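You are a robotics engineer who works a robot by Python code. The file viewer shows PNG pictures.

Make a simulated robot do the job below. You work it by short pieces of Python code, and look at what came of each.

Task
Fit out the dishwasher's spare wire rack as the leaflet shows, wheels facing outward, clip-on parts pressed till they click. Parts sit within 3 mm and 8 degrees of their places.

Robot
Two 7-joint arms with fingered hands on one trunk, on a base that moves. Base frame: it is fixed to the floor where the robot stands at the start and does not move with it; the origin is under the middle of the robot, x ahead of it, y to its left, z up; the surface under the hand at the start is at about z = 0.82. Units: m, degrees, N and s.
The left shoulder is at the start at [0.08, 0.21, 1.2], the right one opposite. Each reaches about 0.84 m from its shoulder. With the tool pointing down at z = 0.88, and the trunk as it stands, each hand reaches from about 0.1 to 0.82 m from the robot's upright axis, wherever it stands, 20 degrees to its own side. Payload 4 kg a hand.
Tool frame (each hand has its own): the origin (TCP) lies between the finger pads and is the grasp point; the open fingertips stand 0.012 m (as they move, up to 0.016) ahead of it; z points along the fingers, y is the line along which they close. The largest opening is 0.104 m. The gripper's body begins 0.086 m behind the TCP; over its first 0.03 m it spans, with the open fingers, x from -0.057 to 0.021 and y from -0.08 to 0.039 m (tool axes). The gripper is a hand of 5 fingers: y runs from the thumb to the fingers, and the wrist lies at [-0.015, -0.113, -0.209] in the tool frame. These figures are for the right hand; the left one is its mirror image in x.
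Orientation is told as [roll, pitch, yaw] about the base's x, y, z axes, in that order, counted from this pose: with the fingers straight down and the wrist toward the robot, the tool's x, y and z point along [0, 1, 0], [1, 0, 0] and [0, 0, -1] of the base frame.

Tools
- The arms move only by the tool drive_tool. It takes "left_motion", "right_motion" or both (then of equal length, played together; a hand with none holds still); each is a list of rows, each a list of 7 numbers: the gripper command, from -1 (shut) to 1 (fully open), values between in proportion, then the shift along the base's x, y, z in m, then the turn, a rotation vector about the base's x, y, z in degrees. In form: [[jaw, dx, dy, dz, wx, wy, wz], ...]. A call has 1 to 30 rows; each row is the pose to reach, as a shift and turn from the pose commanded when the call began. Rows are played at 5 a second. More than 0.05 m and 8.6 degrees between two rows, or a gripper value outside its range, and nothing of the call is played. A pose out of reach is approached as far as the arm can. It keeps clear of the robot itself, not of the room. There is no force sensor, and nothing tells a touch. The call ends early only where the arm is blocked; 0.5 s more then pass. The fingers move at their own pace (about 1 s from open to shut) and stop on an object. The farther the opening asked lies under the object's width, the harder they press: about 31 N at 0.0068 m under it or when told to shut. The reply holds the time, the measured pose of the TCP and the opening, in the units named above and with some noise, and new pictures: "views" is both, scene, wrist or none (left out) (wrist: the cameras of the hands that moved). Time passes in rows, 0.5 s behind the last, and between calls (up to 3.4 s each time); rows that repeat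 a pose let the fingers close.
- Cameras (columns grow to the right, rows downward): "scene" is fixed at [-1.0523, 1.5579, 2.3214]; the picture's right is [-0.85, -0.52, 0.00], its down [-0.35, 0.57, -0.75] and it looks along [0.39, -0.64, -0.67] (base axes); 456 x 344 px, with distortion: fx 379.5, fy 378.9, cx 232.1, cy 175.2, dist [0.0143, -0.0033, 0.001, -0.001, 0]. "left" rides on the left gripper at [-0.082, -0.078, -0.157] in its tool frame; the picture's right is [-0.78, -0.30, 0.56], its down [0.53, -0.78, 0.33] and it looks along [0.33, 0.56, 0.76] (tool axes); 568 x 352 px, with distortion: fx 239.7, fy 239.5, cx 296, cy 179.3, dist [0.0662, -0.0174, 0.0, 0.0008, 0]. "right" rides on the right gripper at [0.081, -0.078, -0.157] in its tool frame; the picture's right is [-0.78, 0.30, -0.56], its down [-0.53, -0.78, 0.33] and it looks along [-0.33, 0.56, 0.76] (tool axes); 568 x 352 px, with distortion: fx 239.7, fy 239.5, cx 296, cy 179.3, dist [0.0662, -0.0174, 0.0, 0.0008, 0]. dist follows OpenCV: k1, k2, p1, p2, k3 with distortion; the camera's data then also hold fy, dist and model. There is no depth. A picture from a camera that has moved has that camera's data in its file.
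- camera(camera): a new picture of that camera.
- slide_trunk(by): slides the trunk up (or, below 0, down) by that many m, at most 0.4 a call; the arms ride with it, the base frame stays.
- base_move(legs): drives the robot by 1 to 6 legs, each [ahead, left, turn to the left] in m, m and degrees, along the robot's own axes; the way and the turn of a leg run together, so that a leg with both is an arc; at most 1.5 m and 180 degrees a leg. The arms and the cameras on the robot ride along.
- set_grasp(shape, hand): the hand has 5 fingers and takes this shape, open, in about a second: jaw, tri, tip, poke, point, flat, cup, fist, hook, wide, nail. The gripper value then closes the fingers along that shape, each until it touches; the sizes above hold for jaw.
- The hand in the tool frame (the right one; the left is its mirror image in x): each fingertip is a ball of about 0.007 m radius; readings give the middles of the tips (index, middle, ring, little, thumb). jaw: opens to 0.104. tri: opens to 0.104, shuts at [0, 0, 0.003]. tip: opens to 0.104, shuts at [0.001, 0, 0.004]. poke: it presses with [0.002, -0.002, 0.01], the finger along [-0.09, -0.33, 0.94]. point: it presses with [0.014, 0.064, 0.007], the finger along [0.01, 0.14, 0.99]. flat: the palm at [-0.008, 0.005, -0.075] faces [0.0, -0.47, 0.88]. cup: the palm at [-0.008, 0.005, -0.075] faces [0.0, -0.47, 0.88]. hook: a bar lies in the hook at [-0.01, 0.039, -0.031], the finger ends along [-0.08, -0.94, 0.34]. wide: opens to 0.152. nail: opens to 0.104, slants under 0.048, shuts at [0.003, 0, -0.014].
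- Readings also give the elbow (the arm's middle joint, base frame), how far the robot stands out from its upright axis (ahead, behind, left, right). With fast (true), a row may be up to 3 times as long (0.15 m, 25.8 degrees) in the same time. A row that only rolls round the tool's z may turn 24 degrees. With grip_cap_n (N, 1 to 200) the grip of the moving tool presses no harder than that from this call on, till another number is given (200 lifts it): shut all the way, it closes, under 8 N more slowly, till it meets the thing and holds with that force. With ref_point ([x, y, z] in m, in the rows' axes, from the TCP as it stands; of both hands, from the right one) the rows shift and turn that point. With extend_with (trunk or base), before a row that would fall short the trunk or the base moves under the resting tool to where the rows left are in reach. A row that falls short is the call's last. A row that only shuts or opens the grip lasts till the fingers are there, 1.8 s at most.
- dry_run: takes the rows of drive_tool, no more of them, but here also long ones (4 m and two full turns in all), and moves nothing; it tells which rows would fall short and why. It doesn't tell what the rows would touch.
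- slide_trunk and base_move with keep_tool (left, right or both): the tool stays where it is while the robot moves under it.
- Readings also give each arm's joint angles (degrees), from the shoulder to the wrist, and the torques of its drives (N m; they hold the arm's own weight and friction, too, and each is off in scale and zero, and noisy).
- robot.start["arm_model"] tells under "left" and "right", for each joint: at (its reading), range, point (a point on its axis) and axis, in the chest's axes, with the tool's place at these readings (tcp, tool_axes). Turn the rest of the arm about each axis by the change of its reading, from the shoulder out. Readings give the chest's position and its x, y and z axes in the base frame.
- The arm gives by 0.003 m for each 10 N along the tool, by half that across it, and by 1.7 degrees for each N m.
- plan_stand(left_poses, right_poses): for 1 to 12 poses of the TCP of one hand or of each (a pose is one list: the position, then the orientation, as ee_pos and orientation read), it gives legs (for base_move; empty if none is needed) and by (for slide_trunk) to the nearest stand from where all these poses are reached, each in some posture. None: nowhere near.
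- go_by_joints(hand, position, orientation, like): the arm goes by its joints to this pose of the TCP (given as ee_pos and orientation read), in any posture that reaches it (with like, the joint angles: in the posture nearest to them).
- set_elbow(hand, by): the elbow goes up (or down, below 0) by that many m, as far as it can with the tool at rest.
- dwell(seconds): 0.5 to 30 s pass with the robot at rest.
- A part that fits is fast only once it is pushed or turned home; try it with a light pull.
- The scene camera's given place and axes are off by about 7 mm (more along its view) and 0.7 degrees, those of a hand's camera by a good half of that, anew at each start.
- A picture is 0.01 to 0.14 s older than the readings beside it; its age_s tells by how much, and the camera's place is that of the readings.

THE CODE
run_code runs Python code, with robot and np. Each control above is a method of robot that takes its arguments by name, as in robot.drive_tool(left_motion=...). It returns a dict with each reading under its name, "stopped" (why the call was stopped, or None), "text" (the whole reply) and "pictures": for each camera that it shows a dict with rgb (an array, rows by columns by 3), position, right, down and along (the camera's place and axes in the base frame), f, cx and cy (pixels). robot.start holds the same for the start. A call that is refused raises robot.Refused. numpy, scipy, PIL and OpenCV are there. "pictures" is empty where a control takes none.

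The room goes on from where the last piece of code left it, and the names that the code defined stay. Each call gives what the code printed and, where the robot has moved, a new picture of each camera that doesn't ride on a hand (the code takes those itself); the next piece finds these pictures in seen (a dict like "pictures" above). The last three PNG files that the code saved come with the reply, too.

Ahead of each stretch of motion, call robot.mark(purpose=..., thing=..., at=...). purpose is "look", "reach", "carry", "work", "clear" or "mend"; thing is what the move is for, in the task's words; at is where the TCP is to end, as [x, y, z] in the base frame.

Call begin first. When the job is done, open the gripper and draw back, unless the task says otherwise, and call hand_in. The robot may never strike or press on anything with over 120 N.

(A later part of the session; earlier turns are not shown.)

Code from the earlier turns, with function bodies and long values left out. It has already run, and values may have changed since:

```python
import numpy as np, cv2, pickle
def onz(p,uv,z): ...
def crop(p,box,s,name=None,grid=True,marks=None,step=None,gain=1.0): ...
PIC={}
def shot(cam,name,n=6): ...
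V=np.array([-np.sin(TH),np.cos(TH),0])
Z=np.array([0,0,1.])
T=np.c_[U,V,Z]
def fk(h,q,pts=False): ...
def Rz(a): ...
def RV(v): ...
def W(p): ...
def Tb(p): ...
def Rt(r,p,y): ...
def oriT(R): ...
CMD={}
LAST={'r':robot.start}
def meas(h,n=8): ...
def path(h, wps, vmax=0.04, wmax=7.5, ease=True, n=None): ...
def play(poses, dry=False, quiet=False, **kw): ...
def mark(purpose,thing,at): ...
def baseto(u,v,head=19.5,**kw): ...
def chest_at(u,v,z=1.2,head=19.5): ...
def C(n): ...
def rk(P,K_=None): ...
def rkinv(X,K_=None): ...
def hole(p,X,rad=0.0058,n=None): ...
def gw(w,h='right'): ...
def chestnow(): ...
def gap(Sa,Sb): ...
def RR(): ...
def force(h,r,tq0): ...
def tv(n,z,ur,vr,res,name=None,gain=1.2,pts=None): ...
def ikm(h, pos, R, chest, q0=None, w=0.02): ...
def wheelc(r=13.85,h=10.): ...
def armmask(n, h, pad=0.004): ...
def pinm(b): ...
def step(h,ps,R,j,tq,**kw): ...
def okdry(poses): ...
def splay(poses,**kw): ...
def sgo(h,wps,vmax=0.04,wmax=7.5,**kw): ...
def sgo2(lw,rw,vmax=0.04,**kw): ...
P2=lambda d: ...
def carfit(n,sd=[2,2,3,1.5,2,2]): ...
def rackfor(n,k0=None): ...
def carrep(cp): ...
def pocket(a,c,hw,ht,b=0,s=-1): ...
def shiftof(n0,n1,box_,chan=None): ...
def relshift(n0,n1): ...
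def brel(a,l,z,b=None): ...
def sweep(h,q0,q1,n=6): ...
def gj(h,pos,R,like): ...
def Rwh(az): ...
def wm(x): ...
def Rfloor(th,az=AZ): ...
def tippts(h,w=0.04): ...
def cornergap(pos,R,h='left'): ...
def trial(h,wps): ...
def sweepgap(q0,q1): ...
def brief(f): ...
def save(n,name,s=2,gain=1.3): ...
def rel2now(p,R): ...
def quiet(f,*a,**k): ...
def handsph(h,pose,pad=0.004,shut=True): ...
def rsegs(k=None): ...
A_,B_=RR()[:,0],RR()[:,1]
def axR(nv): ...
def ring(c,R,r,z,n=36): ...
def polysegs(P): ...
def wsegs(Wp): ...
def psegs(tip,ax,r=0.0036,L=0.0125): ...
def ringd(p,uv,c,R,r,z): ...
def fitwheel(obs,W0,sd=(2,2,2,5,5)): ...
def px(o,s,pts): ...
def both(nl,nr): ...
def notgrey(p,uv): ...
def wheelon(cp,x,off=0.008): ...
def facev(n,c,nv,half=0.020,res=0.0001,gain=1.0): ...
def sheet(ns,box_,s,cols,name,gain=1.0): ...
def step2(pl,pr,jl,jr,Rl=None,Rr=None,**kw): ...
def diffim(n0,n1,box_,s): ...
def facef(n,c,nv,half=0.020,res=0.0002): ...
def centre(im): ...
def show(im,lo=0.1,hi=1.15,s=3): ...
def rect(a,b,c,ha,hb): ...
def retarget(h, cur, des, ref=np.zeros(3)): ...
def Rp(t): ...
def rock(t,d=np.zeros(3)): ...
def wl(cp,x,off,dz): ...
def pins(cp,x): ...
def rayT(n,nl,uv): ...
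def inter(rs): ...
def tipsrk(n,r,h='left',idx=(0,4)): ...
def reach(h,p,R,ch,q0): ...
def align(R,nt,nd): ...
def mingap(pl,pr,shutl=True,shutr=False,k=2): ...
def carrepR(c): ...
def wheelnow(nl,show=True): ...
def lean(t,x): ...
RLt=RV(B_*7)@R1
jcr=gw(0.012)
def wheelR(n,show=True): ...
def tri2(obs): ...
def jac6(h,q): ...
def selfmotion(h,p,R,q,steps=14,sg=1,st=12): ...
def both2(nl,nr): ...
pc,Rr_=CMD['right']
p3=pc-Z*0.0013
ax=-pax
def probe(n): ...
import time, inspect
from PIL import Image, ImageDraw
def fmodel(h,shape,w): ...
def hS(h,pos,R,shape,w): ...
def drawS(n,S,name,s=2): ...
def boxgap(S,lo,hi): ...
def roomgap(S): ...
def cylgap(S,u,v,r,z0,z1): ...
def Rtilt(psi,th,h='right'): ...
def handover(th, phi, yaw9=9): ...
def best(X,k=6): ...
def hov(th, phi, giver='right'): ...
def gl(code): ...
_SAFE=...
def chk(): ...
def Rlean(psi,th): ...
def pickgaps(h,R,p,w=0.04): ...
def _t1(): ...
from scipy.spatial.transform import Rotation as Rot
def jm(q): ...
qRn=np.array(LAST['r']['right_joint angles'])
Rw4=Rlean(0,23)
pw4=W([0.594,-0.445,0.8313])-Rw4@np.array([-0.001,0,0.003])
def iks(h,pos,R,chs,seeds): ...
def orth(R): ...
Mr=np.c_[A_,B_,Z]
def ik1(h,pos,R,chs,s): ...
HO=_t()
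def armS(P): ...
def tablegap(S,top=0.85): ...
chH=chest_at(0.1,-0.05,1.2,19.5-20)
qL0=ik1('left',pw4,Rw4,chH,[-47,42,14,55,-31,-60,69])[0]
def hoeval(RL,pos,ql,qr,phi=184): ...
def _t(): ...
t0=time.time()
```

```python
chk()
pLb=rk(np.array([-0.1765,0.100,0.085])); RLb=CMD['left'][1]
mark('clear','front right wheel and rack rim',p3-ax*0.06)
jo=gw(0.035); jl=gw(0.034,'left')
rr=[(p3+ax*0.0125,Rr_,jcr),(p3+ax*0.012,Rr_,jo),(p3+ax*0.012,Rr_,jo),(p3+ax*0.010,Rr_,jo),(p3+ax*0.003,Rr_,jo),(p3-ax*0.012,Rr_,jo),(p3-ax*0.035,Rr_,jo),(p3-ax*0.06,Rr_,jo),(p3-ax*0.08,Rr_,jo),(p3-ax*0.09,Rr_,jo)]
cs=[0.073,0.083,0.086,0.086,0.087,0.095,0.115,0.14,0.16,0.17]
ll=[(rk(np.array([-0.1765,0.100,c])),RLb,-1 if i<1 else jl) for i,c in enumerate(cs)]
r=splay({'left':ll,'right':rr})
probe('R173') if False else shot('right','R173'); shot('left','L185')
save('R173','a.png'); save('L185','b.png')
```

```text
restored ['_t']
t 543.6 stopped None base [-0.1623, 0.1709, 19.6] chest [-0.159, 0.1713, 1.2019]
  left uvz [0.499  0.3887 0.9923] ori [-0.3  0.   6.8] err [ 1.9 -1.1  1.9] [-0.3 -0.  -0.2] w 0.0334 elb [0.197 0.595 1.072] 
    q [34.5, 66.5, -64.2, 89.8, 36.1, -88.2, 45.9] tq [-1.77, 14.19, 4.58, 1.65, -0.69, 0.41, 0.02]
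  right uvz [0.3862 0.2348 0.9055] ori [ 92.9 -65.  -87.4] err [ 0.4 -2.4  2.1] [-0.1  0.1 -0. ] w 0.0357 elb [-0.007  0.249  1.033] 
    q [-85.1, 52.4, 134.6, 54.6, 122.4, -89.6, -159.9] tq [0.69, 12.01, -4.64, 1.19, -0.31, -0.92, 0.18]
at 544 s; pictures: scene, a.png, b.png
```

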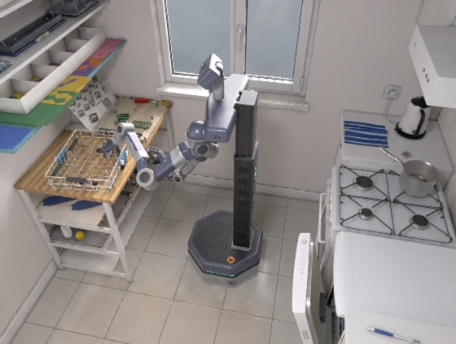

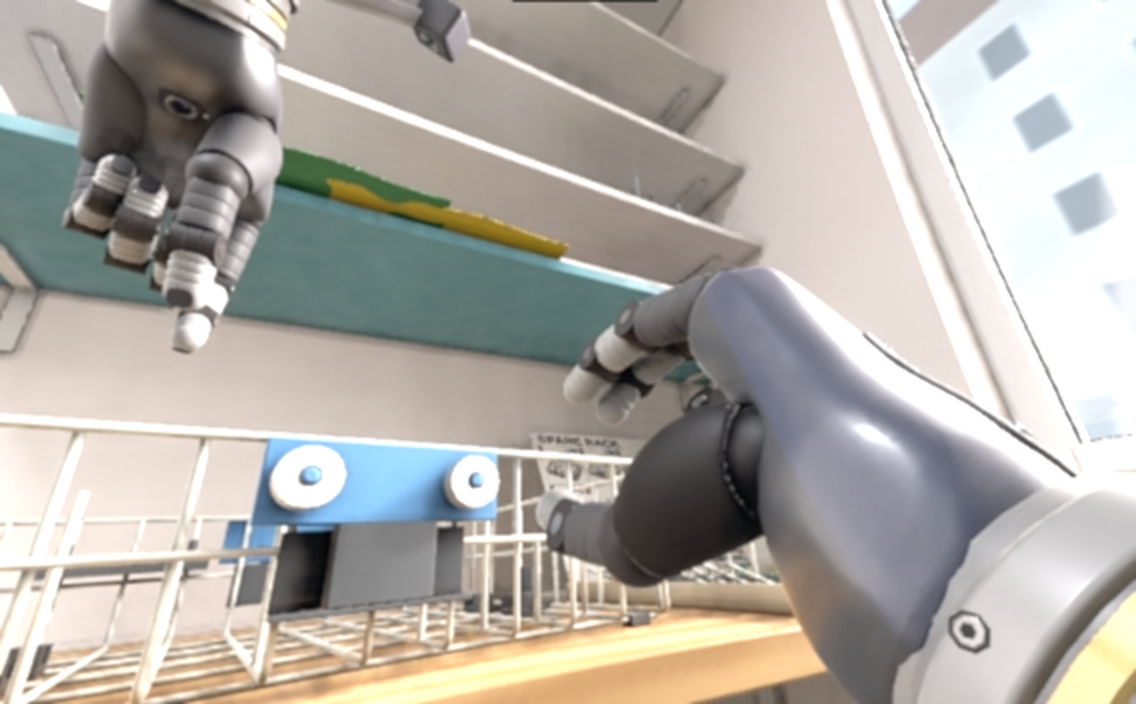

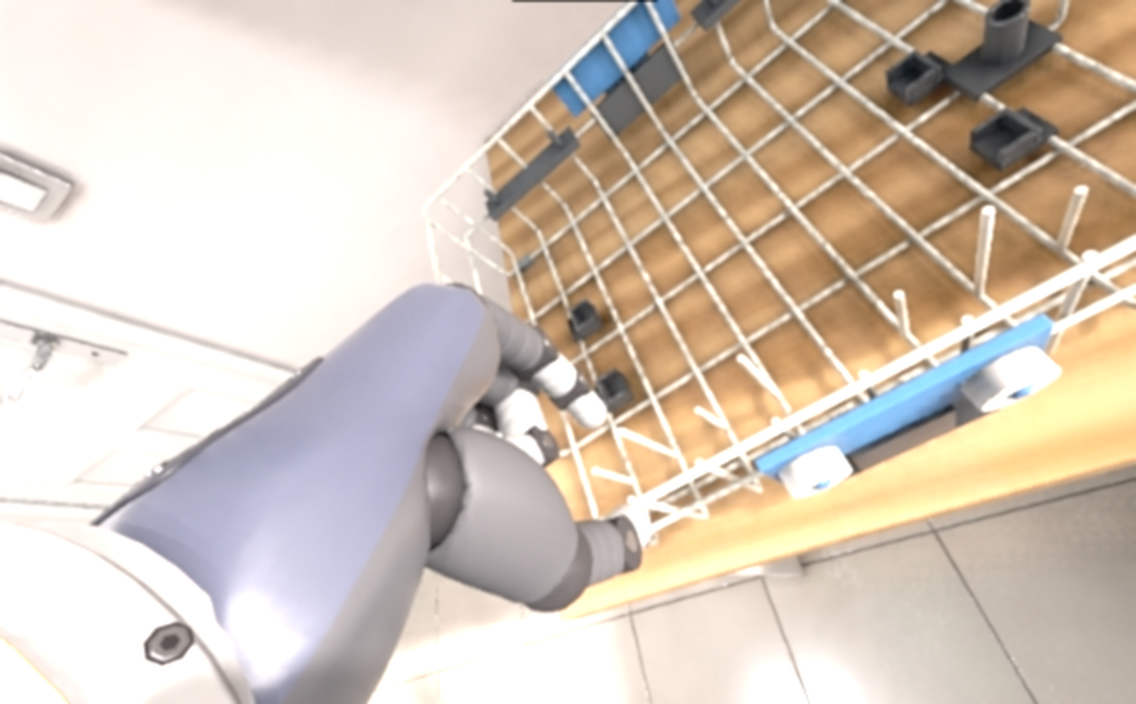

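```python
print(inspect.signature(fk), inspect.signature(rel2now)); brief(fk); brief(gj); brief(sweep); brief(baseto)
ml=meas('left',4); drawS('R173',hS('left',ml[0],ml[1],'tip',0.0334),'a.png',3)
im=Image.open('a.png').crop((0,0,600,600)).resize((1000,1000)); im.save('a.png')
```

```text
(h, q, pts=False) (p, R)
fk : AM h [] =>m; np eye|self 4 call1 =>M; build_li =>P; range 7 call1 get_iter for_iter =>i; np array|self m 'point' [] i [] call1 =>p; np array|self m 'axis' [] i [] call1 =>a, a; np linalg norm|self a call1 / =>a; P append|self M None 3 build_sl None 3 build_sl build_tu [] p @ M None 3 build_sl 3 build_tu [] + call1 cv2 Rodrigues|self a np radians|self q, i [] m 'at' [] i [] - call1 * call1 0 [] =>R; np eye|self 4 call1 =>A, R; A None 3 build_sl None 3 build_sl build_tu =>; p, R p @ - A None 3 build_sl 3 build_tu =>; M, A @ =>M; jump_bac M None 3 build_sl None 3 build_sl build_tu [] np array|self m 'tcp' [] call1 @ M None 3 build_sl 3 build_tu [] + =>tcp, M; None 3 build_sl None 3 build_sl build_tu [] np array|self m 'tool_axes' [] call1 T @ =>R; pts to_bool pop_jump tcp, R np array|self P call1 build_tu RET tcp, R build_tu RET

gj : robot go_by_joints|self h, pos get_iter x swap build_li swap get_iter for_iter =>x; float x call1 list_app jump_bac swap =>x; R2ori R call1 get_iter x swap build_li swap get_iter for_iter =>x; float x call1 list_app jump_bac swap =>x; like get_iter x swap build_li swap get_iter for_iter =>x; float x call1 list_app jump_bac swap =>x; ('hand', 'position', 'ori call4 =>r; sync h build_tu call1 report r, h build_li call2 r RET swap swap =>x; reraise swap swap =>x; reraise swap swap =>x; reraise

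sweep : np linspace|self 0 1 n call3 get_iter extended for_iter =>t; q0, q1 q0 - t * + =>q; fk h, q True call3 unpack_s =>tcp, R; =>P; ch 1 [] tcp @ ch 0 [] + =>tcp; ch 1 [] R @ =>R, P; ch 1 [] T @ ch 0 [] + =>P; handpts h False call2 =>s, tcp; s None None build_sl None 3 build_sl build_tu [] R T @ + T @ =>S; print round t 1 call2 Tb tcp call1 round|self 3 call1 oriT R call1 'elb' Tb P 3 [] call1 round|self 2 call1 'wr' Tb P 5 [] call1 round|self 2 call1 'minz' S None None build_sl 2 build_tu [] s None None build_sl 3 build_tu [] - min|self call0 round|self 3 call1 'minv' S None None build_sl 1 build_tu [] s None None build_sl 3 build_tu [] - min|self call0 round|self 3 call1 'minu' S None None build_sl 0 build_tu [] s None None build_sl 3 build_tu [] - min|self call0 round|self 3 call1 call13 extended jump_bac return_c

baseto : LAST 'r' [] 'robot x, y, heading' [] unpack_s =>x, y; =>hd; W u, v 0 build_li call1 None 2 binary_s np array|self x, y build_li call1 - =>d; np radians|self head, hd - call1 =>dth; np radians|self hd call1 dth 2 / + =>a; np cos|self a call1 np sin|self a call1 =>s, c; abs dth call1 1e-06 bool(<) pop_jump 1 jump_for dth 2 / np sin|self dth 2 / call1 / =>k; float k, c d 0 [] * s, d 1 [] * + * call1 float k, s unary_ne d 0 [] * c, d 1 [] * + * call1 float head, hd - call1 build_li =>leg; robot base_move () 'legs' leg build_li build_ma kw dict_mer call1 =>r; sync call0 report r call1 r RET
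at 544 s; pictures: a.png
```

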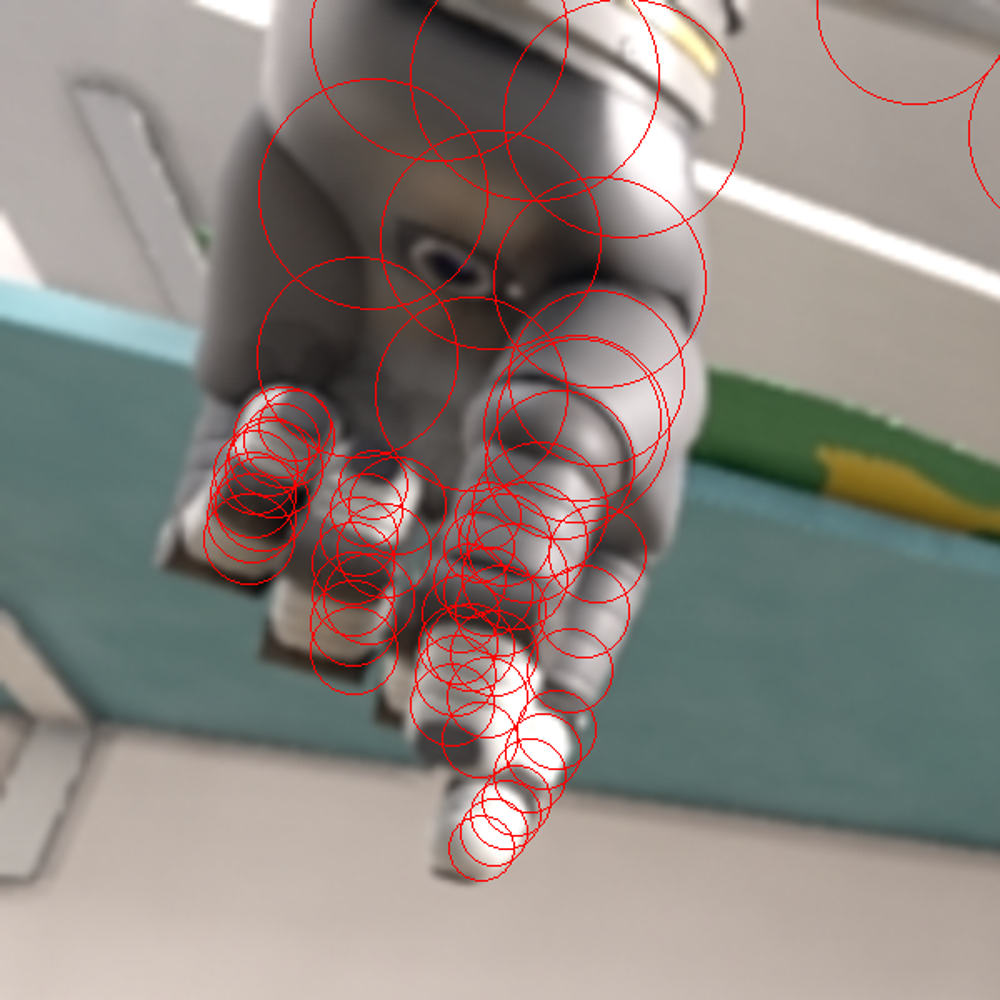

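```python
def fmodel(h,shape,w):
    y=w*500+7
    def fin(x,dz=0,y=y): return [(x,y,4+dz,7),(x+.5,y+11,-13+dz,8),(x+1,y+19,-36+dz*.7,9.5),(x*1.05+1,30,-78,12)]
    ch=[[(1,-y,2,7),(0,-y-11,-18,8.5),(2,-y-12,-40,12),(5,-32,-72,18)]]
    cm=[(-10,30,-75,11),(-13,23,-27,9.5),(-11,0,-35,8),(-8.6,-4.3,-57.6,7)]
    cr=[(-29,28,-75,11),(-30,14,-30,9.5),(-27,-9,-36,8),(-25.3,-6.3,-56,7)]
    cl=[(-48,22,-80,11),(-47,7,-45,9.5),(-42,-12,-48,8),(-37.2,-8.4,-62.6,7)]
    if shape=='jaw': ch+=[fin(6),fin(-11),fin(-28,-4),fin(-43,-18)]
    elif shape=='tri': ch+=[fin(8),fin(-8.3),cr,cl]
    else: ch+=[[(1.5,)+fin(6)[0][1:],(4,)+fin(6)[1][1:]]+fin(6)[2:],cm,cr,cl]
    S=[]
    for c in ch:
        c=np.array(c,float)
        for i in range(len(c)-1):
            for t in (0,.33,.67): S.append(c[i]+(c[i+1]-c[i])*t)
        S.append(c[-1])
    for x in (2,-18,-39):
        S+= [np.array([x,8,-95,22.]),np.array([x,-18,-115,24.]),np.array([x*.8,-45,-135,26.])]
    S+=[np.array(q,float) for q in [(81,-78,-157,22),(45,-80,-165,15),(-15,-113,-209,50),(-15,-80,-170,40)]]
    S=np.array(S)/1000
    if h=='left': S[:,0]*=-1
    return S
_SAFE['fmodel']=fmodel
def qpose(h,q,chs):
    t,R,P=fk(h,np.array(q,float),True); return chs[1]@t+chs[0],chs[1]@R,P@chs[1].T+chs[0]
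def tmp():
  for th in (-12,-17,-22):
    o=[]
    for phi in (170,180,188,195,203):
        p,R=hov(th,phi); G=hS('right',np.zeros(3),np.eye(3),'tip',0.026)
        g=min(gap(G,hS('left',p,R,'jaw',w))[0] for w in (0.024,0.044))
        o.append((phi,round(g*1000)))
    print(th,o)
  for psi,th in ((0,23),(-5,19),(-8,17),(-5,22)):
    R=Rlean(psi,th); print(psi,th,pickgaps('left',R,W([0.594,-0.445,0.8313])-R@np.array([-0.001,0,0.003])))
  chs=chest_at(0.11,-0.07,1.2,-0.5)
  ql,e,PL=ik1('left',pw4,Rw4,chs,qL0); SL=np.r_[hS('left',pw4,Rw4,'tip',.04),armS(PL)]; print(ql.round(0),Tb(PL[3]).round(2))
  for q in ([0,-10,0,100,100,-70,-20],[0,-25,0,110,105,-80,-20],[10,-20,10,90,105,-80,-15],[0,-20,20,80,105,-80,-15],[0,-10,0,60,105,-80,-15]):
    p,R,P=qpose('right',q,chs); S=np.r_[hS('right',p,R,'jaw',.1),armS(P)]
    print(q,Tb(p).round(2),oriT(R),'el',Tb(P[3]).round(2),'wr',Tb(P[5]).round(2),{k:round(v,3) for k,v in roomgap(S).items()},round(tablegap(S),3),gap(S,SL)[0])
tmp()
```

```text
-12 [(170, 2), (180, 7), (188, 10), (195, 7), (203, 5)]
-17 [(170, 6), (180, 8), (188, 8), (195, 7), (203, 4)]
-22 [(170, 4), (180, 5), (188, 6), (195, 6), (203, 4)]
0 23 {'wall': 28, 'sill': 13, 't4': 9, 'noz': 15, 'handle': 3, 'rim': 25, 'o4': 58}
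-5 19 {'wall': 22, 'sill': 10, 't4': 8, 'noz': 16, 'handle': 3, 'rim': 23, 'o4': 58}
-8 17 {'wall': 20, 'sill': 9, 't4': 7, 'noz': 17, 'handle': 3, 'rim': 21, 'o4': 58}
-5 22 {'wall': 32, 'sill': 14, 't4': 7, 'noz': 16, 'handle': 3, 'rim': 23, 'o4': 56}
[-48.  47.  12.  48. -34. -58.  74.] [ 0.33 -0.09  0.98]
[0, -10, 0, 100, 100, -70, -20] [ 0.45 -0.17  0.97] [ 87.7 -19.   -4.3] el [ 0.04 -0.27  0.91] wr [ 0.32 -0.37  0.93] {'wall': np.float64(0.083), 'sill': np.float64(0.027), 'shelf': np.float64(0.34)} 0.067 -0.031
[0, -25, 0, 110, 105, -80, -20] [ 0.34 -0.14  0.99] [ 94.  -18.2   3.3] el [-0.03 -0.25  0.94] wr [ 0.26 -0.35  0.93] {'wall': np.float64(0.108), 'sill': np.float64(0.052), 'shelf': np.float64(0.403)} 0.117 -0.054
[10, -20, 10, 90, 105, -80, -15] [ 0.4  -0.26  0.89] [ 99.7   0.7 -16.5] el [ 0.01 -0.23  0.92] wr [ 0.23 -0.42  0.84] {'wall': np.float64(0.037), 'sill': np.float64(0.015), 'shelf': np.float64(0.459)} 0.001 0.057
[0, -20, 20, 80, 105, -80, -15] [ 0.38 -0.27  0.83] [100.1  10.4 -16.7] el [-0.   -0.25  0.92] wr [ 0.2  -0.43  0.8 ] {'wall': np.float64(0.026), 'sill': np.float64(0.016), 'shelf': np.float64(0.529)} 0.018 0.122
[0, -10, 0, 60, 105, -80, -15] [ 0.39 -0.15  0.78] [110.9  18.    4.2] el [ 0.04 -0.27  0.91] wr [ 0.27 -0.35  0.73] {'wall': np.float64(0.103), 'sill': np.float64(0.109), 'shelf': np.float64(0.565)} -0.009 0.134
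at 544 s; pictures: none, as the robot has not moved
```

```python
Rw4=Rlean(-5,19); pw4=W([0.594,-0.445,0.8313])-Rw4@np.array([-0.001,0,0.003])
def jsweep(h,q0,q1,chs,other=None,shape='jaw',w=0.1,n=7):
    for t in np.linspace(0,1,n):
        q=np.array(q0)+(np.array(q1)-np.array(q0))*t; p,R,P=qpose(h,q,chs); S=np.r_[hS(h,p,R,shape,w),armS(P)]
        print(round(t,2),Tb(p).round(2),'el',Tb(P[3]).round(2),'wr',Tb(P[5]).round(2),'room',round(min(roomgap(S).values()),3),'table',round(tablegap(S),3),'rack',round(boxgap(S,(.47,.07,.82),(.9,.56,.935)),3),'' if other is None else gap(S,other)[0])
def armnow(h,shape='tip',w=0.04):
    p,R,P=qpose(h,LAST['r'][h+'_joint angles'],chestnow()); return np.r_[hS(h,p,R,shape,w),armS(P)]
def tmp():
  chs=chest_at(0.11,-0.07,1.2,-0.5)
  SL=[]
  for d in (0,0.08,0.15):
    p=pw4-Rw4[:,2]*d; ql,e,PL=ik1('left',p,Rw4,chs,qL0); SL.append(np.r_[hS('left',p,Rw4,'tip',.04),armS(PL)])
  SL=np.vstack(SL)
  for q in ([0,-10,0,135,105,-50,-15],[0,-20,0,135,105,-30,-15],[0,-25,0,125,100,-20,-15],[-10,-25,0,135,100,-20,-15],[0,-30,0,135,100,-30,-15],[0,-25,-5,75,105,-60,-15]):
    p,R,P=qpose('right',q,chs); S=np.r_[hS('right',p,R,'jaw',.1),armS(P)]
    print(q,Tb(p).round(2),oriT(R),'el',Tb(P[3]).round(2),'wr',Tb(P[5]).round(2),{k:round(float(v),3) for k,v in roomgap(S).items()},round(tablegap(S),3),gap(S,SL)[0])
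tmp()
```

```text
[0, -10, 0, 135, 105, -50, -15] [ 0.39 -0.19  1.22] [100.4 -46.  -27.3] el [ 0.04 -0.27  0.91] wr [ 0.26 -0.35  1.1 ] {'wall': 0.106, 'sill': 0.108, 'shelf': 0.298} 0.27 0.001
[0, -20, 0, 135, 105, -30, -15] [ 0.43 -0.26  1.19] [106.3 -28.7 -47.8] el [-0.   -0.25  0.92] wr [ 0.24 -0.34  1.07] {'wall': 0.113, 'sill': 0.116, 'shelf': 0.278} 0.262 -0.038
[0, -25, 0, 125, 100, -20, -15] [ 0.48 -0.31  1.07] [ 95.2 -14.9 -54.5] el [-0.03 -0.25  0.94] wr [ 0.25 -0.34  1.01] {'wall': 0.094, 'sill': 0.083, 'shelf': 0.29} 0.163 -0.033
[-10, -25, 0, 135, 100, -20, -15] [ 0.44 -0.24  1.15] [101.3 -23.1 -46.5] el [-0.03 -0.27  0.94] wr [ 0.24 -0.32  1.06] {'wall': 0.139, 'sill': 0.121, 'shelf': 0.28} 0.236 -0.043
[0, -30, 0, 135, 100, -30, -15] [ 0.43 -0.25  1.13] [ 96.8 -21.8 -45.4] el [-0.05 -0.24  0.95] wr [ 0.22 -0.33  1.05] {'wall': 0.121, 'sill': 0.117, 'shelf': 0.3} 0.224 -0.036
[0, -25, -5, 75, 105, -60, -15] [ 0.37 -0.13  0.76] [101.8  25.8  -9.5] el [-0.03 -0.25  0.94] wr [ 0.21 -0.31  0.76] {'wall': 0.151, 'sill': 0.132, 'shelf': 0.601} 0.027 0.141
at 544 s; pictures: none, as the robot has not moved
```

```python
qPark=np.array([0,-30,-5,72,105,-60,-15.])
chs=chestnow()
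jsweep('right',LAST['r']['right_joint angles'],qPark,chs,armnow('left'),'tri',0.035,9)
pPk,RPk,_P=qpose('right',qPark,chs); print(Tb(pPk),oriT(RPk))
chN=chest_at(0.11,-0.07,1.2,-0.5)
def tonow(p,R,chF):
    cn=chestnow(); Q=cn[1]@chF[1].T; return cn[0]+Q@(p-chF[0]),Q@R
ppre=pw4-Rw4[:,2]*0.15+V*0.01
pLn,RLn=tonow(ppre,Rw4,chN); print(Tb(ppre),Tb(pLn),oriT(RLn))
brief(trial); brief(sgo)
```

```text
0.0 [0.38 0.23 0.91] el [-0.01  0.25  1.03] wr [0.17 0.25 0.79] room 0.484 table 0.082 rack 0.075 0.168
0.12 [0.43 0.19 0.94] el [0.02 0.21 0.99] wr [0.25 0.16 0.8 ] room 0.422 table 0.066 rack 0.026 0.182
0.25 [0.45 0.16 0.96] el [0.04 0.16 0.95] wr [0.29 0.07 0.81] room 0.396 table 0.067 rack 0.009 0.191
0.38 [0.45 0.14 0.94] el [0.03 0.1  0.92] wr [0.3  0.   0.82] room 0.408 table 0.055 rack 0.005 0.214
0.5 [0.42 0.13 0.89] el [0.01 0.05 0.91] wr [ 0.28 -0.04  0.81] room 0.368 table 0.031 rack 0.022 0.244
0.62 [0.37 0.13 0.83] el [-0.03  0.01  0.9 ] wr [ 0.24 -0.06  0.8 ] room 0.35 table 0.058 rack 0.061 0.276
0.75 [0.3  0.15 0.78] el [-0.08 -0.01  0.91] wr [ 0.18 -0.06  0.77] room 0.358 table 0.118 rack 0.126 0.325
0.88 [0.21 0.18 0.74] el [-0.13 -0.01  0.93] wr [ 0.11 -0.03  0.75] room 0.38 table 0.202 rack 0.221 0.379
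1.0 [0.12 0.25 0.73] el [-0.18  0.    0.95] wr [0.03 0.03 0.74] room 0.399 table 0.295 rack 0.319 0.404
[0.11842122 0.24826576 0.73185731] [103.2  33.9  11.3]
[ 0.5984238  -0.3844357   0.97563877] [0.47311501 0.08518464 0.97640275] [-19.    0.1  14.9]
trial : robot dry_run () build_ma h '_motion' + rows h path h, wps call2 call2 build_ma dict_mer call1 'text' [] =>t, t; split|self '\n' call1 0 [] None 150 binary_s RET

sgo : splay h path h, wps vmax, wmax call4 build_ma build_tu build_ma kw dict_mer call1 RET
at 544 s; pictures: none, as the robot has not moved
```

```python
def jmin(h,q0,q1,chs,other=None,shape='jaw',w=0.1,n=13):
    o=[]
    for t in np.linspace(0,1,n):
        q=np.array(q0)+(np.array(q1)-np.array(q0))*t; p,R,P=qpose(h,q,chs); S=np.r_[hS(h,p,R,shape,w),armS(P)]
        o.append((min(roomgap(S).values()),tablegap(S),boxgap(S,(.47,.07,.82),(.9,.56,.935)),9 if other is None else gap(S,other)[0]))
    return np.min(o,0).round(3)
def tmp():
  q0=LAST['r']['right_joint angles']; SLn=armnow('left')
  for q in ([0,-45,-5,85,105,-60,-15],[0,-50,-5,95,105,-70,-15],[0,-45,0,85,105,-85,-15],[-10,-45,0,85,105,-85,-15],[0,-55,0,100,105,-85,-15],[10,-45,-10,85,105,-85,-15]):
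    p,R,P=qpose('right',q,chN); S=np.r_[hS('right',p,R,'jaw',.1),armS(P)]
    print(q,jmin('right',q0,q,chs,SLn,'tri',0.035),Tb(p).round(2),oriT(R),'el',Tb(P[3]).round(2),round(min(roomgap(S).values()),3),round(tablegap(S),3))
tmp()
```

```text
[0, -45, -5, 85, 105, -60, -15] [0.312 0.053 0.016 0.168] [ 0.26 -0.09  0.78] [104.8  35.5  -8.4] el [-0.1  -0.22  1.  ] 0.155 0.141
[0, -50, -5, 95, 105, -70, -15] [0.297 0.07  0.025 0.168] [ 0.24 -0.08  0.86] [111.1  26.1   0.6] el [-0.12 -0.21  1.02] 0.148 0.149
[0, -45, 0, 85, 105, -85, -15] [0.298 0.072 0.031 0.168] [ 0.21 -0.09  0.84] [118.4  24.1  10.4] el [-0.1  -0.22  1.  ] 0.14 0.177
[-10, -45, 0, 85, 105, -85, -15] [0.32  0.074 0.036 0.168] [ 0.17 -0.07  0.84] [118.4  24.2  20.3] el [-0.11 -0.26  1.  ] 0.125 0.212
[0, -55, 0, 100, 105, -85, -15] [0.273 0.073 0.033 0.168] [ 0.19 -0.08  0.91] [115.7  19.8   9.3] el [-0.13 -0.21  1.04] 0.124 0.192
[10, -45, -10, 85, 105, -85, -15] [0.302 0.073 0.026 0.168] [ 0.24 -0.06  0.87] [124.7  20.1   9.8] el [-0.09 -0.18  1.  ] 0.18 0.147
at 544 s; pictures: none, as the robot has not moved
```

```python
qPark=np.array([-6,-50,0,92,105,-82,-15.])
print(jmin('right',LAST['r']['right_joint angles'],qPark,chs,armnow('left'),'tri',0.035))
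pPk,RPk,_P=qpose('right',qPark,chs)
mark('clear','front right wheel: hand back, ready for the last wheel',pPk)
r=gj('right',pPk,RPk,qPark)
pl=path('left',[(pLn+Z*0.015,RLn,gw(0.04,'left'))],0.045,8)
print(len(pl),okdry({'left':pl}),mingap(pl,[(pPk,RPk,1)]))
```

```text
[0.297 0.073 0.034 0.168]
t 548.0 stopped None base [-0.1623, 0.1709, 19.6] chest [-0.1607, 0.1709, 1.2031]
  right uvz [-0.0214  0.2329  0.8644] ori [116.   24.5  33.3] err [ 0.2 -0.7 -0.4] [ 0.1 -0.  -0. ] w 0.0357 elb [-0.26  -0.018  1.029] 
    q [-4.8, -50.4, 0.3, 91.8, 104.3, -83.2, -15.2] tq [0.71, -5.35, -2.06, 2.94, 0.89, -0.84, 0.16]
8 None [0.316 0.306 0.295 0.281 0.278]
at 548 s; pictures: scene
```

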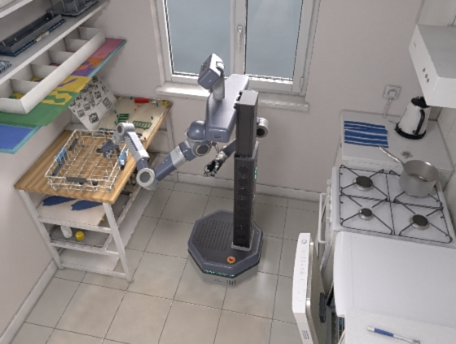

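```python
mark('reach','last wheel on the tray',ppre)
r=splay({'left':pl},quiet=True); print(r['stopped'])
r=baseto(0.11,-0.07,-0.5)
shot('left','L186'); save('L186','a.png')
```

```text
None
t 553.5 stopped None base [0.1271, -0.032, -0.7] chest [0.1277, -0.0328, 1.2015]
  left uvz [ 0.5991 -0.3871  0.9934] ori [-18.7   0.2  -5.3] err [ 0.9 -1.   1.6] [ 0.1  0.  -0. ] w 0.0383 elb [ 0.51  -0.012  1.083] 
    q [-7.0, 68.6, -61.8, 73.1, 24.7, -86.4, 85.9] tq [-2.25, 16.72, 4.15, 2.47, -0.89, 0.22, 0.06]
  right uvz [ 0.1832 -0.0805  0.8632] ori [115.9  24.4  13.2] err [ 0.3  0.  -0.2] [ 0.1 -0.1 -0. ] w 0.0357 elb [-0.125 -0.232  1.025] 
    q [-4.9, -50.5, 0.3, 91.9, 104.3, -83.1, -15.2] tq [0.84, -5.41, -2.12, 3.01, 0.8, -0.96, 0.11]
at 553 s; pictures: scene, a.png
```

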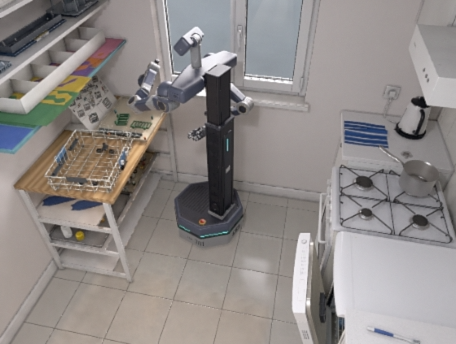

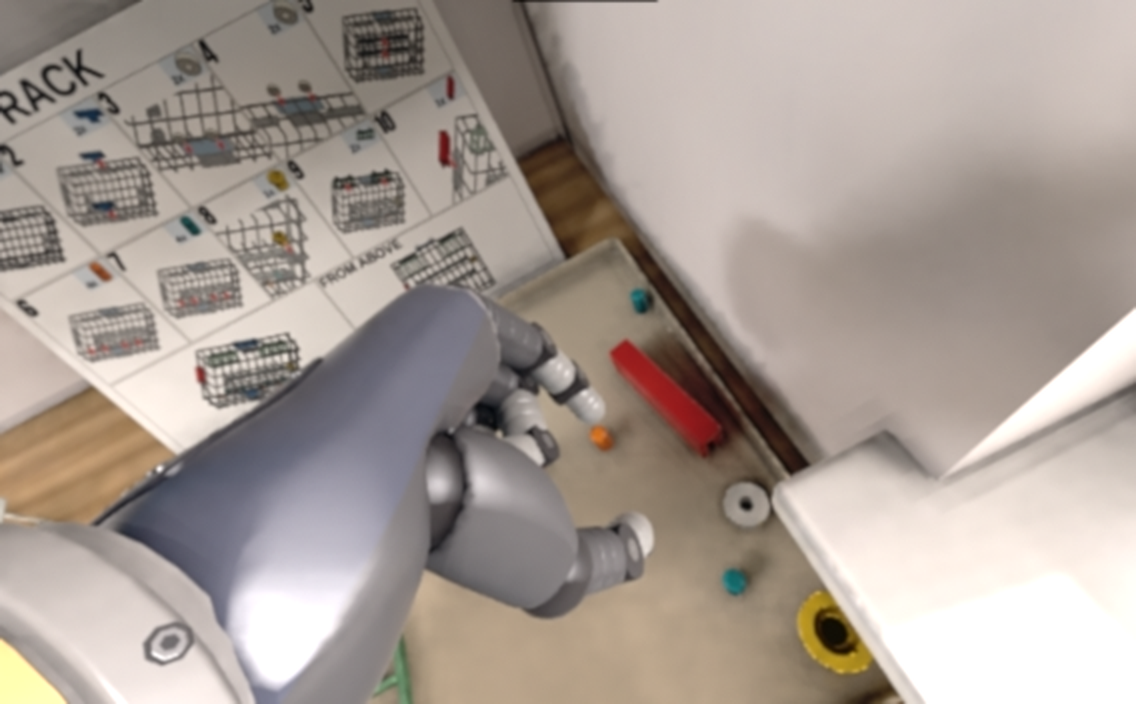

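```python
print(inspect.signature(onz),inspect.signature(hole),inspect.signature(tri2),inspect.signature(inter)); brief(hole)
def oz(n,q,z): return Tb(np.ravel(onz(C(n),q,z)))
for nm,q,z in [('w4',(372.7,252.2),.8343),('t4',(367,290.5),.8463),('handle near',(353,213),.845),('handle near2',(361,211),.845),('sill',(389,244),.927),('sill2',(449,351),.927),('sill wall',(443,216),.927),('noz',(416,315),.85)]:
    print(nm,oz('L186',q,z).round(4))
crop(C('L186'),(290,150,460,352),5,'a.png')
tv('L186',0.8343,(0.48,0.80),(-0.51,-0.33),0.0004,'b.png')
```

```text
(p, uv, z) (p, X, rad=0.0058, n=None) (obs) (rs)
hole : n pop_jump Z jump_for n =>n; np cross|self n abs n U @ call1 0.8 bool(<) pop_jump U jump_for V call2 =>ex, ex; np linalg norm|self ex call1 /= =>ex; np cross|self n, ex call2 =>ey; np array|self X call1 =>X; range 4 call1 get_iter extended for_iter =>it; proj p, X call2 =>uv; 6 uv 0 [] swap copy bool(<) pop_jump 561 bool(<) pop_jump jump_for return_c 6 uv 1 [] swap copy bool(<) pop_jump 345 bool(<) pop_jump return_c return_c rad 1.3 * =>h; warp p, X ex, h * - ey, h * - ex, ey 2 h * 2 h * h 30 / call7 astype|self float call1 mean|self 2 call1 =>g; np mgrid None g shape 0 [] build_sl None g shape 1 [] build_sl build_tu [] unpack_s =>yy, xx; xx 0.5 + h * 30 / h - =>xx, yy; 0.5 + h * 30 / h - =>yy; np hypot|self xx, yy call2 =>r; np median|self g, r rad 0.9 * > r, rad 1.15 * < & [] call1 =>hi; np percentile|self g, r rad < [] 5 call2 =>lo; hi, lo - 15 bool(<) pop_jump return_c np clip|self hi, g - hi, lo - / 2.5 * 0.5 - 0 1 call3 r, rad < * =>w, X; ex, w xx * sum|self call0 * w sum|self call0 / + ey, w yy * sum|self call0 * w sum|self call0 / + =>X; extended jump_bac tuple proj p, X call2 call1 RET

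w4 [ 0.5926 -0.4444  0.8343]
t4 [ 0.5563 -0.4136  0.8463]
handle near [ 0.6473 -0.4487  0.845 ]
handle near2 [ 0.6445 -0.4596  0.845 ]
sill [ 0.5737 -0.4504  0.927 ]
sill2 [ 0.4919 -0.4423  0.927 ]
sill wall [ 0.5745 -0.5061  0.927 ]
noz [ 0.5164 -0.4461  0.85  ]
at 553 s; pictures: a.png, b.png
```

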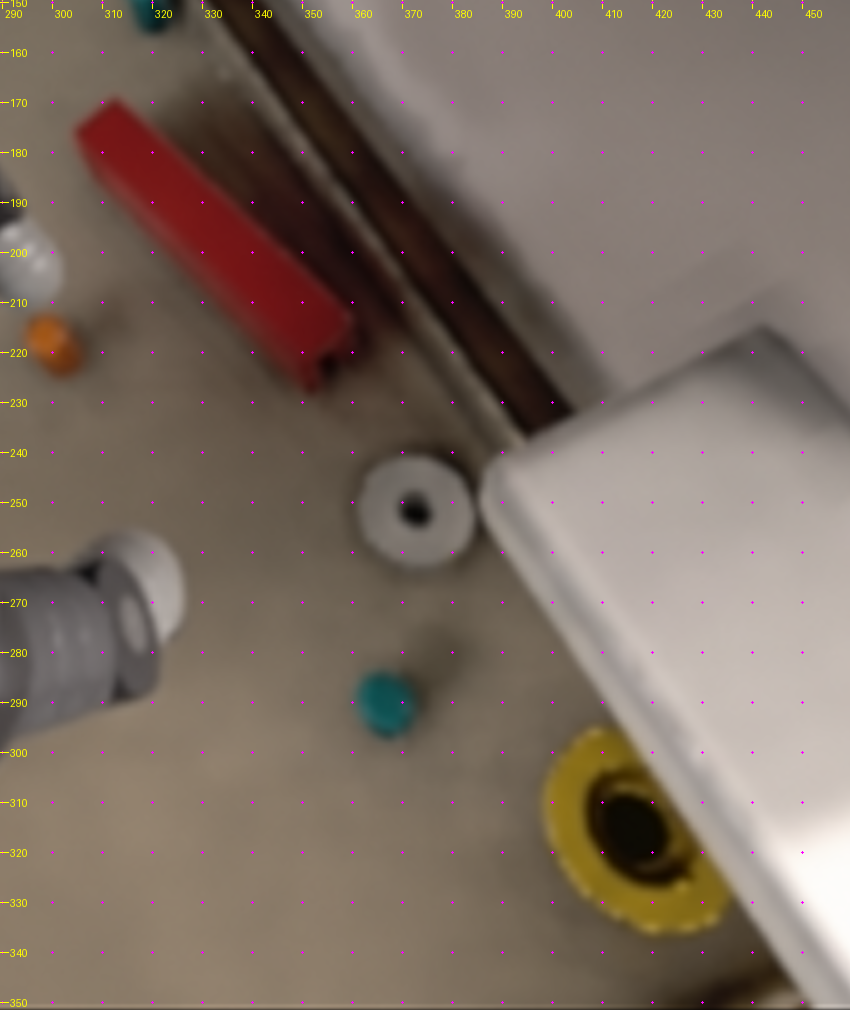

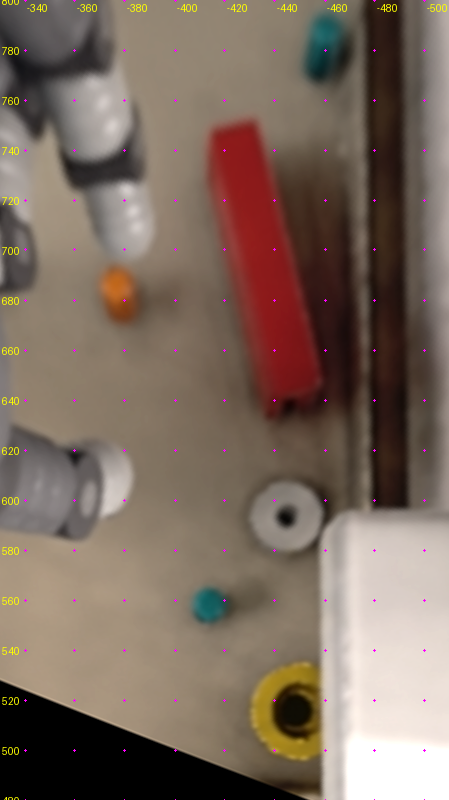

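```python
def roomgap(S):
    P=S[:,:3]@T
    return dict(wall=(P[:,1]+0.506-S[:,3]).min(),sill=boxgap(S,(-1,-0.6,0.90),(0.576,-0.447,0.927)),shelf=boxgap(S,(0.76,-0.6,1.25),(1.1,1.5,1.6)))
_SAFE['roomgap']=roomgap
def obgap(S,c,yaw,half):
    P=(S[:,:3]@T-np.array(c))@Rz(yaw); d=np.maximum(np.abs(P)-np.array(half),0); return (np.linalg.norm(d,axis=1)-S[:,3]).min()
def pickgaps(h,R,p,w=0.04):
    S=hS(h,p,R,'tip',w); g=roomgap(S)
    return {**{k:round(v*1000) for k,v in g.items() if k!='shelf'},'t4':round(cylgap(S,.5565,-.4135,.006,.82,.8465)*1000),'noz':round(cylgap(S,.5164,-.447,.02,.82,.85)*1000),'handle':round(obgap(S,(.688,-.435,.837),13.5,(.053,.010,.013))*1000),'rim':round(boxgap(S,(.47,-.49,.82),(.85,-.474,.845))*1000)}
w4=hole(C('L186'),W([0.5926,-0.4444,0.8343])); print(w4, oz('L186',w4,0.8343))
def tmp():
  for psi in (-5,0,5,10,15):
    for th in (19,23,27):
      R=Rlean(psi,th); print(psi,th,pickgaps('left',R,W([0.5926,-0.4444,0.8313])-R@np.array([-0.001,0,0.003]),0.035))
tmp()
print(LAST['r']['left_fingertips'])
```

```text
(np.float64(372.564455065002), np.float64(251.6089267881346)) [ 0.5932993  -0.44466487  0.8343    ]
-5 19 {'wall': 23, 'sill': 8, 't4': 6, 'noz': 15, 'handle': -2, 'rim': 20}
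-5 23 {'wall': 35, 'sill': 13, 't4': 5, 'noz': 16, 'handle': -2, 'rim': 20}
-5 27 {'wall': 48, 'sill': 17, 't4': 3, 'noz': 16, 'handle': -3, 'rim': 20}
0 19 {'wall': 16, 'sill': 5, 't4': 9, 'noz': 14, 'handle': -2, 'rim': 22}
0 23 {'wall': 28, 'sill': 10, 't4': 8, 'noz': 14, 'handle': -3, 'rim': 22}
0 27 {'wall': 41, 'sill': 15, 't4': 6, 'noz': 14, 'handle': -3, 'rim': 22}
5 19 {'wall': 9, 'sill': 2, 't4': 12, 'noz': 12, 'handle': -2, 'rim': 21}
5 23 {'wall': 22, 'sill': 7, 't4': 10, 'noz': 12, 'handle': -2, 'rim': 21}
5 27 {'wall': 34, 'sill': 12, 't4': 8, 'noz': 13, 'handle': -2, 'rim': 21}
10 19 {'wall': 3, 'sill': -1, 't4': 12, 'noz': 12, 'handle': -1, 'rim': 19}
10 23 {'wall': 15, 'sill': 4, 't4': 10, 'noz': 11, 'handle': 0, 'rim': 19}
10 27 {'wall': 27, 'sill': 9, 't4': 9, 'noz': 11, 'handle': 0, 'rim': 19}
15 19 {'wall': -3, 'sill': -4, 't4': 9, 'noz': 11, 'handle': 1, 'rim': 17}
15 23 {'wall': 9, 'sill': 1, 't4': 7, 'noz': 11, 'handle': 2, 'rim': 17}
15 27 {'wall': 21, 'sill': 6, 't4': 6, 'noz': 10, 'handle': 3, 'rim': 17}
[[-0.0006, 0.0269, 0.0042], [0.0082, -0.0026, -0.0473], [0.0258, -0.0077, -0.0554], [0.0372, -0.0084, -0.0626], [-0.0004, -0.0278, 0.0029]]
at 553 s; pictures: none, as the robot has not moved
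```

```python
Rw4=Rlean(3,24); w4c=W([0.5930,-0.4446,0.8313]); pw4=w4c-Rw4@np.array([-0.0005,0,0.0035])
jL=gw(0.035,'left')
p1=pw4-Rw4[:,2]*0.10+V*0.005; p2=pw4-Rw4[:,2]*0.028
for p_ in (p1,(p1+p2)/2,p2,pw4): print(pickgaps('left',Rw4,p_,0.035))
mark('reach','last wheel on the tray',pw4)
r=sgo('left',[(p1,Rw4,jL),(p2,Rw4,jL)],0.03)
shot('left','L187'); 
q_=hole(C('L187'),W([0.5930,-0.4446,0.8343])); print(q_,oz('L187',q_,0.8343))
crop(C('L187'),(240,150,440,352),4,'a.png')
```

```text
{'wall': 73, 'sill': 40, 't4': 71, 'noz': 82, 'handle': 77, 'rim': 101}
{'wall': 56, 'sill': 24, 't4': 38, 'noz': 50, 'handle': 42, 'rim': 66}
{'wall': 38, 'sill': 16, 't4': 14, 'noz': 26, 'handle': 12, 'rim': 35}
{'wall': 27, 'sill': 9, 't4': 9, 'noz': 13, 'handle': -2, 'rim': 21}
t 555.0 stopped None base [0.1271, -0.032, -0.7] chest [0.128, -0.0352, 1.2009]
  left uvz [ 0.5926 -0.4336  0.8626] ori [-23.9  -0.1   2.9] err [ 0.3 -2.2  2.7] [ 0.1 -0.1 -0.1] w 0.0356 elb [ 0.467 -0.037  1.035] 
    q [-16.8, 58.2, -65.4, 55.8, 11.2, -69.9, 104.0] tq [-1.91, 16.29, 3.47, 3.21, -1.04, 0.14, 0.11]
(np.float64(318.9541960564952), np.float64(237.44590726994585)) [ 0.59390523 -0.4451894   0.8343    ]
at 555 s; pictures: scene, a.png
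```

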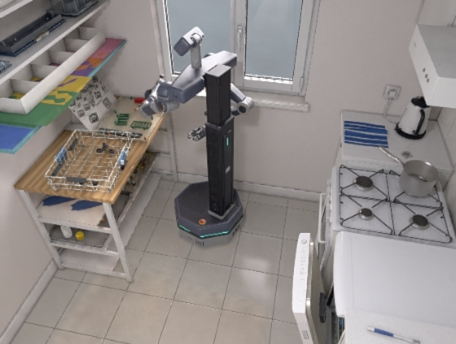

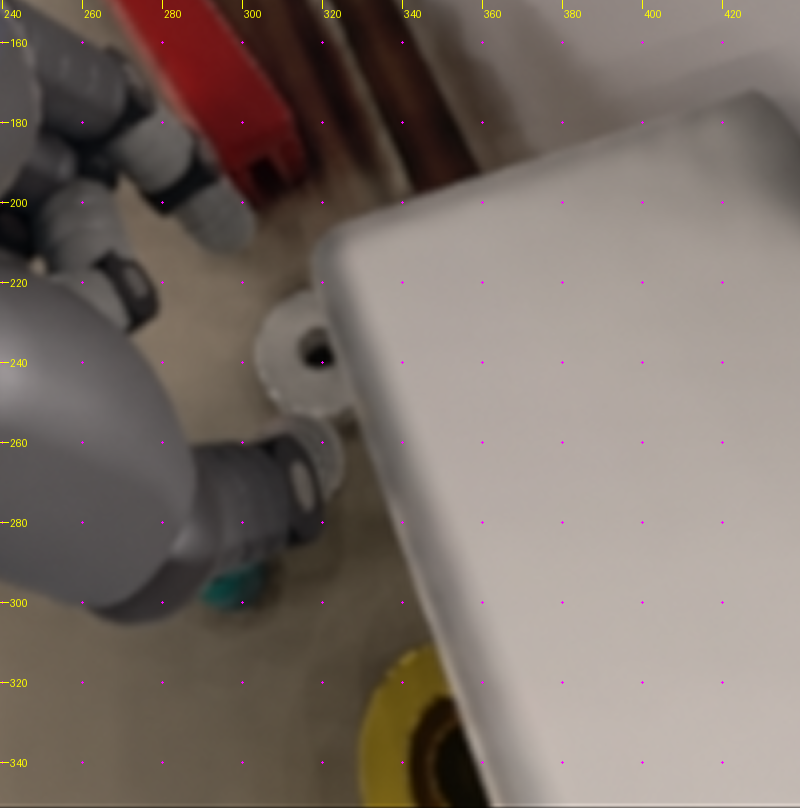

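```python
w4c=W([0.5934,-0.4448,0.8313]); pw4=w4c-Rw4@np.array([-0.0005,0,0.0035])
eL=meas('left',8)[0]-CMD['left'][0]; print(Tb(eL)*1000)
pc=pw4-eL; tqL=np.array(LAST['r']['left_joint torques'])
r=play({'left':[(pc-Rw4[:,2]*d,Rw4,jL) for d in (0.018,0.009,0.003,0.0,0.0)]},quiet=True)
m_=meas('left',8); print(r['stopped'],Tb(m_[0]-pw4)*1000,force('left',r,tqL))
ft=np.array(r['left_fingertips']); print([Tb(m_[0]+m_[1]@ft[i]).round(4) for i in (0,4)])
shot('left','L188'); crop(C('L188'),(240,150,440,352),4,'a.png')
```

```text
[ 1.34871989 -1.27702206  0.84000677]
None [-1.36248084  1.65141461  1.63413107] [-0.5  0.6  1.2]
[array([ 0.6178, -0.4416,  0.8326]), array([ 0.566 , -0.4434,  0.834 ])]
at 556 s; pictures: scene, a.png
```

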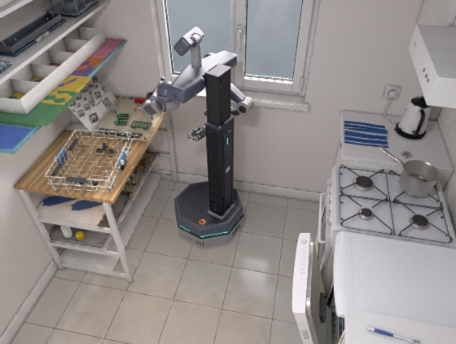

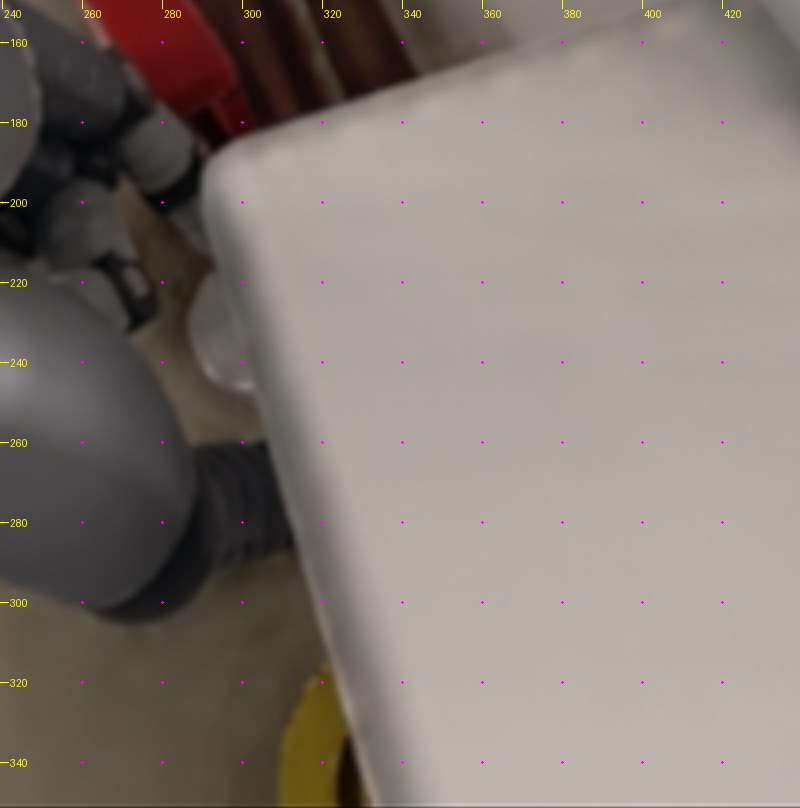

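```python
pc=pc+W([0.001,-0.0021,-0.0026])
r=play({'left':[(pc,Rw4,jL)]},quiet=True)
def tips(h,idx=(0,4),n=6):
    m=meas(h,n); ft=np.array(LAST['r'][h+'_fingertips']); return np.array([m[0]+m[1]@ft[i] for i in idx])
print(r['stopped'],(tips('left')@T).round(4).tolist(),force('left',r,tqL))
```

```text
None [[0.619, -0.4435, 0.8318], [0.5672, -0.4452, 0.8332]] [-0.8  1.7  4.9]
at 556 s; pictures: scene
```

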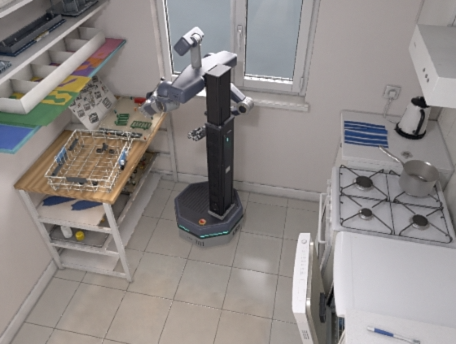

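```python
xh=Rt(0,0,3)[:,0]
Rw4b=RV(xh*-2.0)@Rw4
print(((Rw4b-Rw4)@np.array([0,-0.025,0.003]))@T*1000)
pc2=pc+Z*0.0006
jc=gw(0.014,'left')
r=play({'left':[(pc2,Rw4b,jL),(pc2,Rw4b,jc),(pc2,Rw4b,jc),(pc2,Rw4b,jc),(pc2,Rw4b,jc)]},quiet=True,grip_cap_n=8)
print(r['stopped'],r['left_grip_width'],(tips('left')@T).round(4).tolist(),force('left',r,tqL),r['left_fingertips'][0],r['left_fingertips'][4])
shot('left','L189'); sheet(['L188','L189'],(250,170,340,280),6,2,'a.png',gain=1.6)
```

```text
[ 0.1107242   0.00580281 -0.8708179 ]
None 0.0263 [[0.6108, -0.4453, 0.8329], [0.5729, -0.4478, 0.8309]] [-1.9  0.1  4.9] [-0.0001, 0.0186, 0.0029] [-0.0003, -0.0194, 0.0039]
at 558 s; pictures: scene, a.png
```

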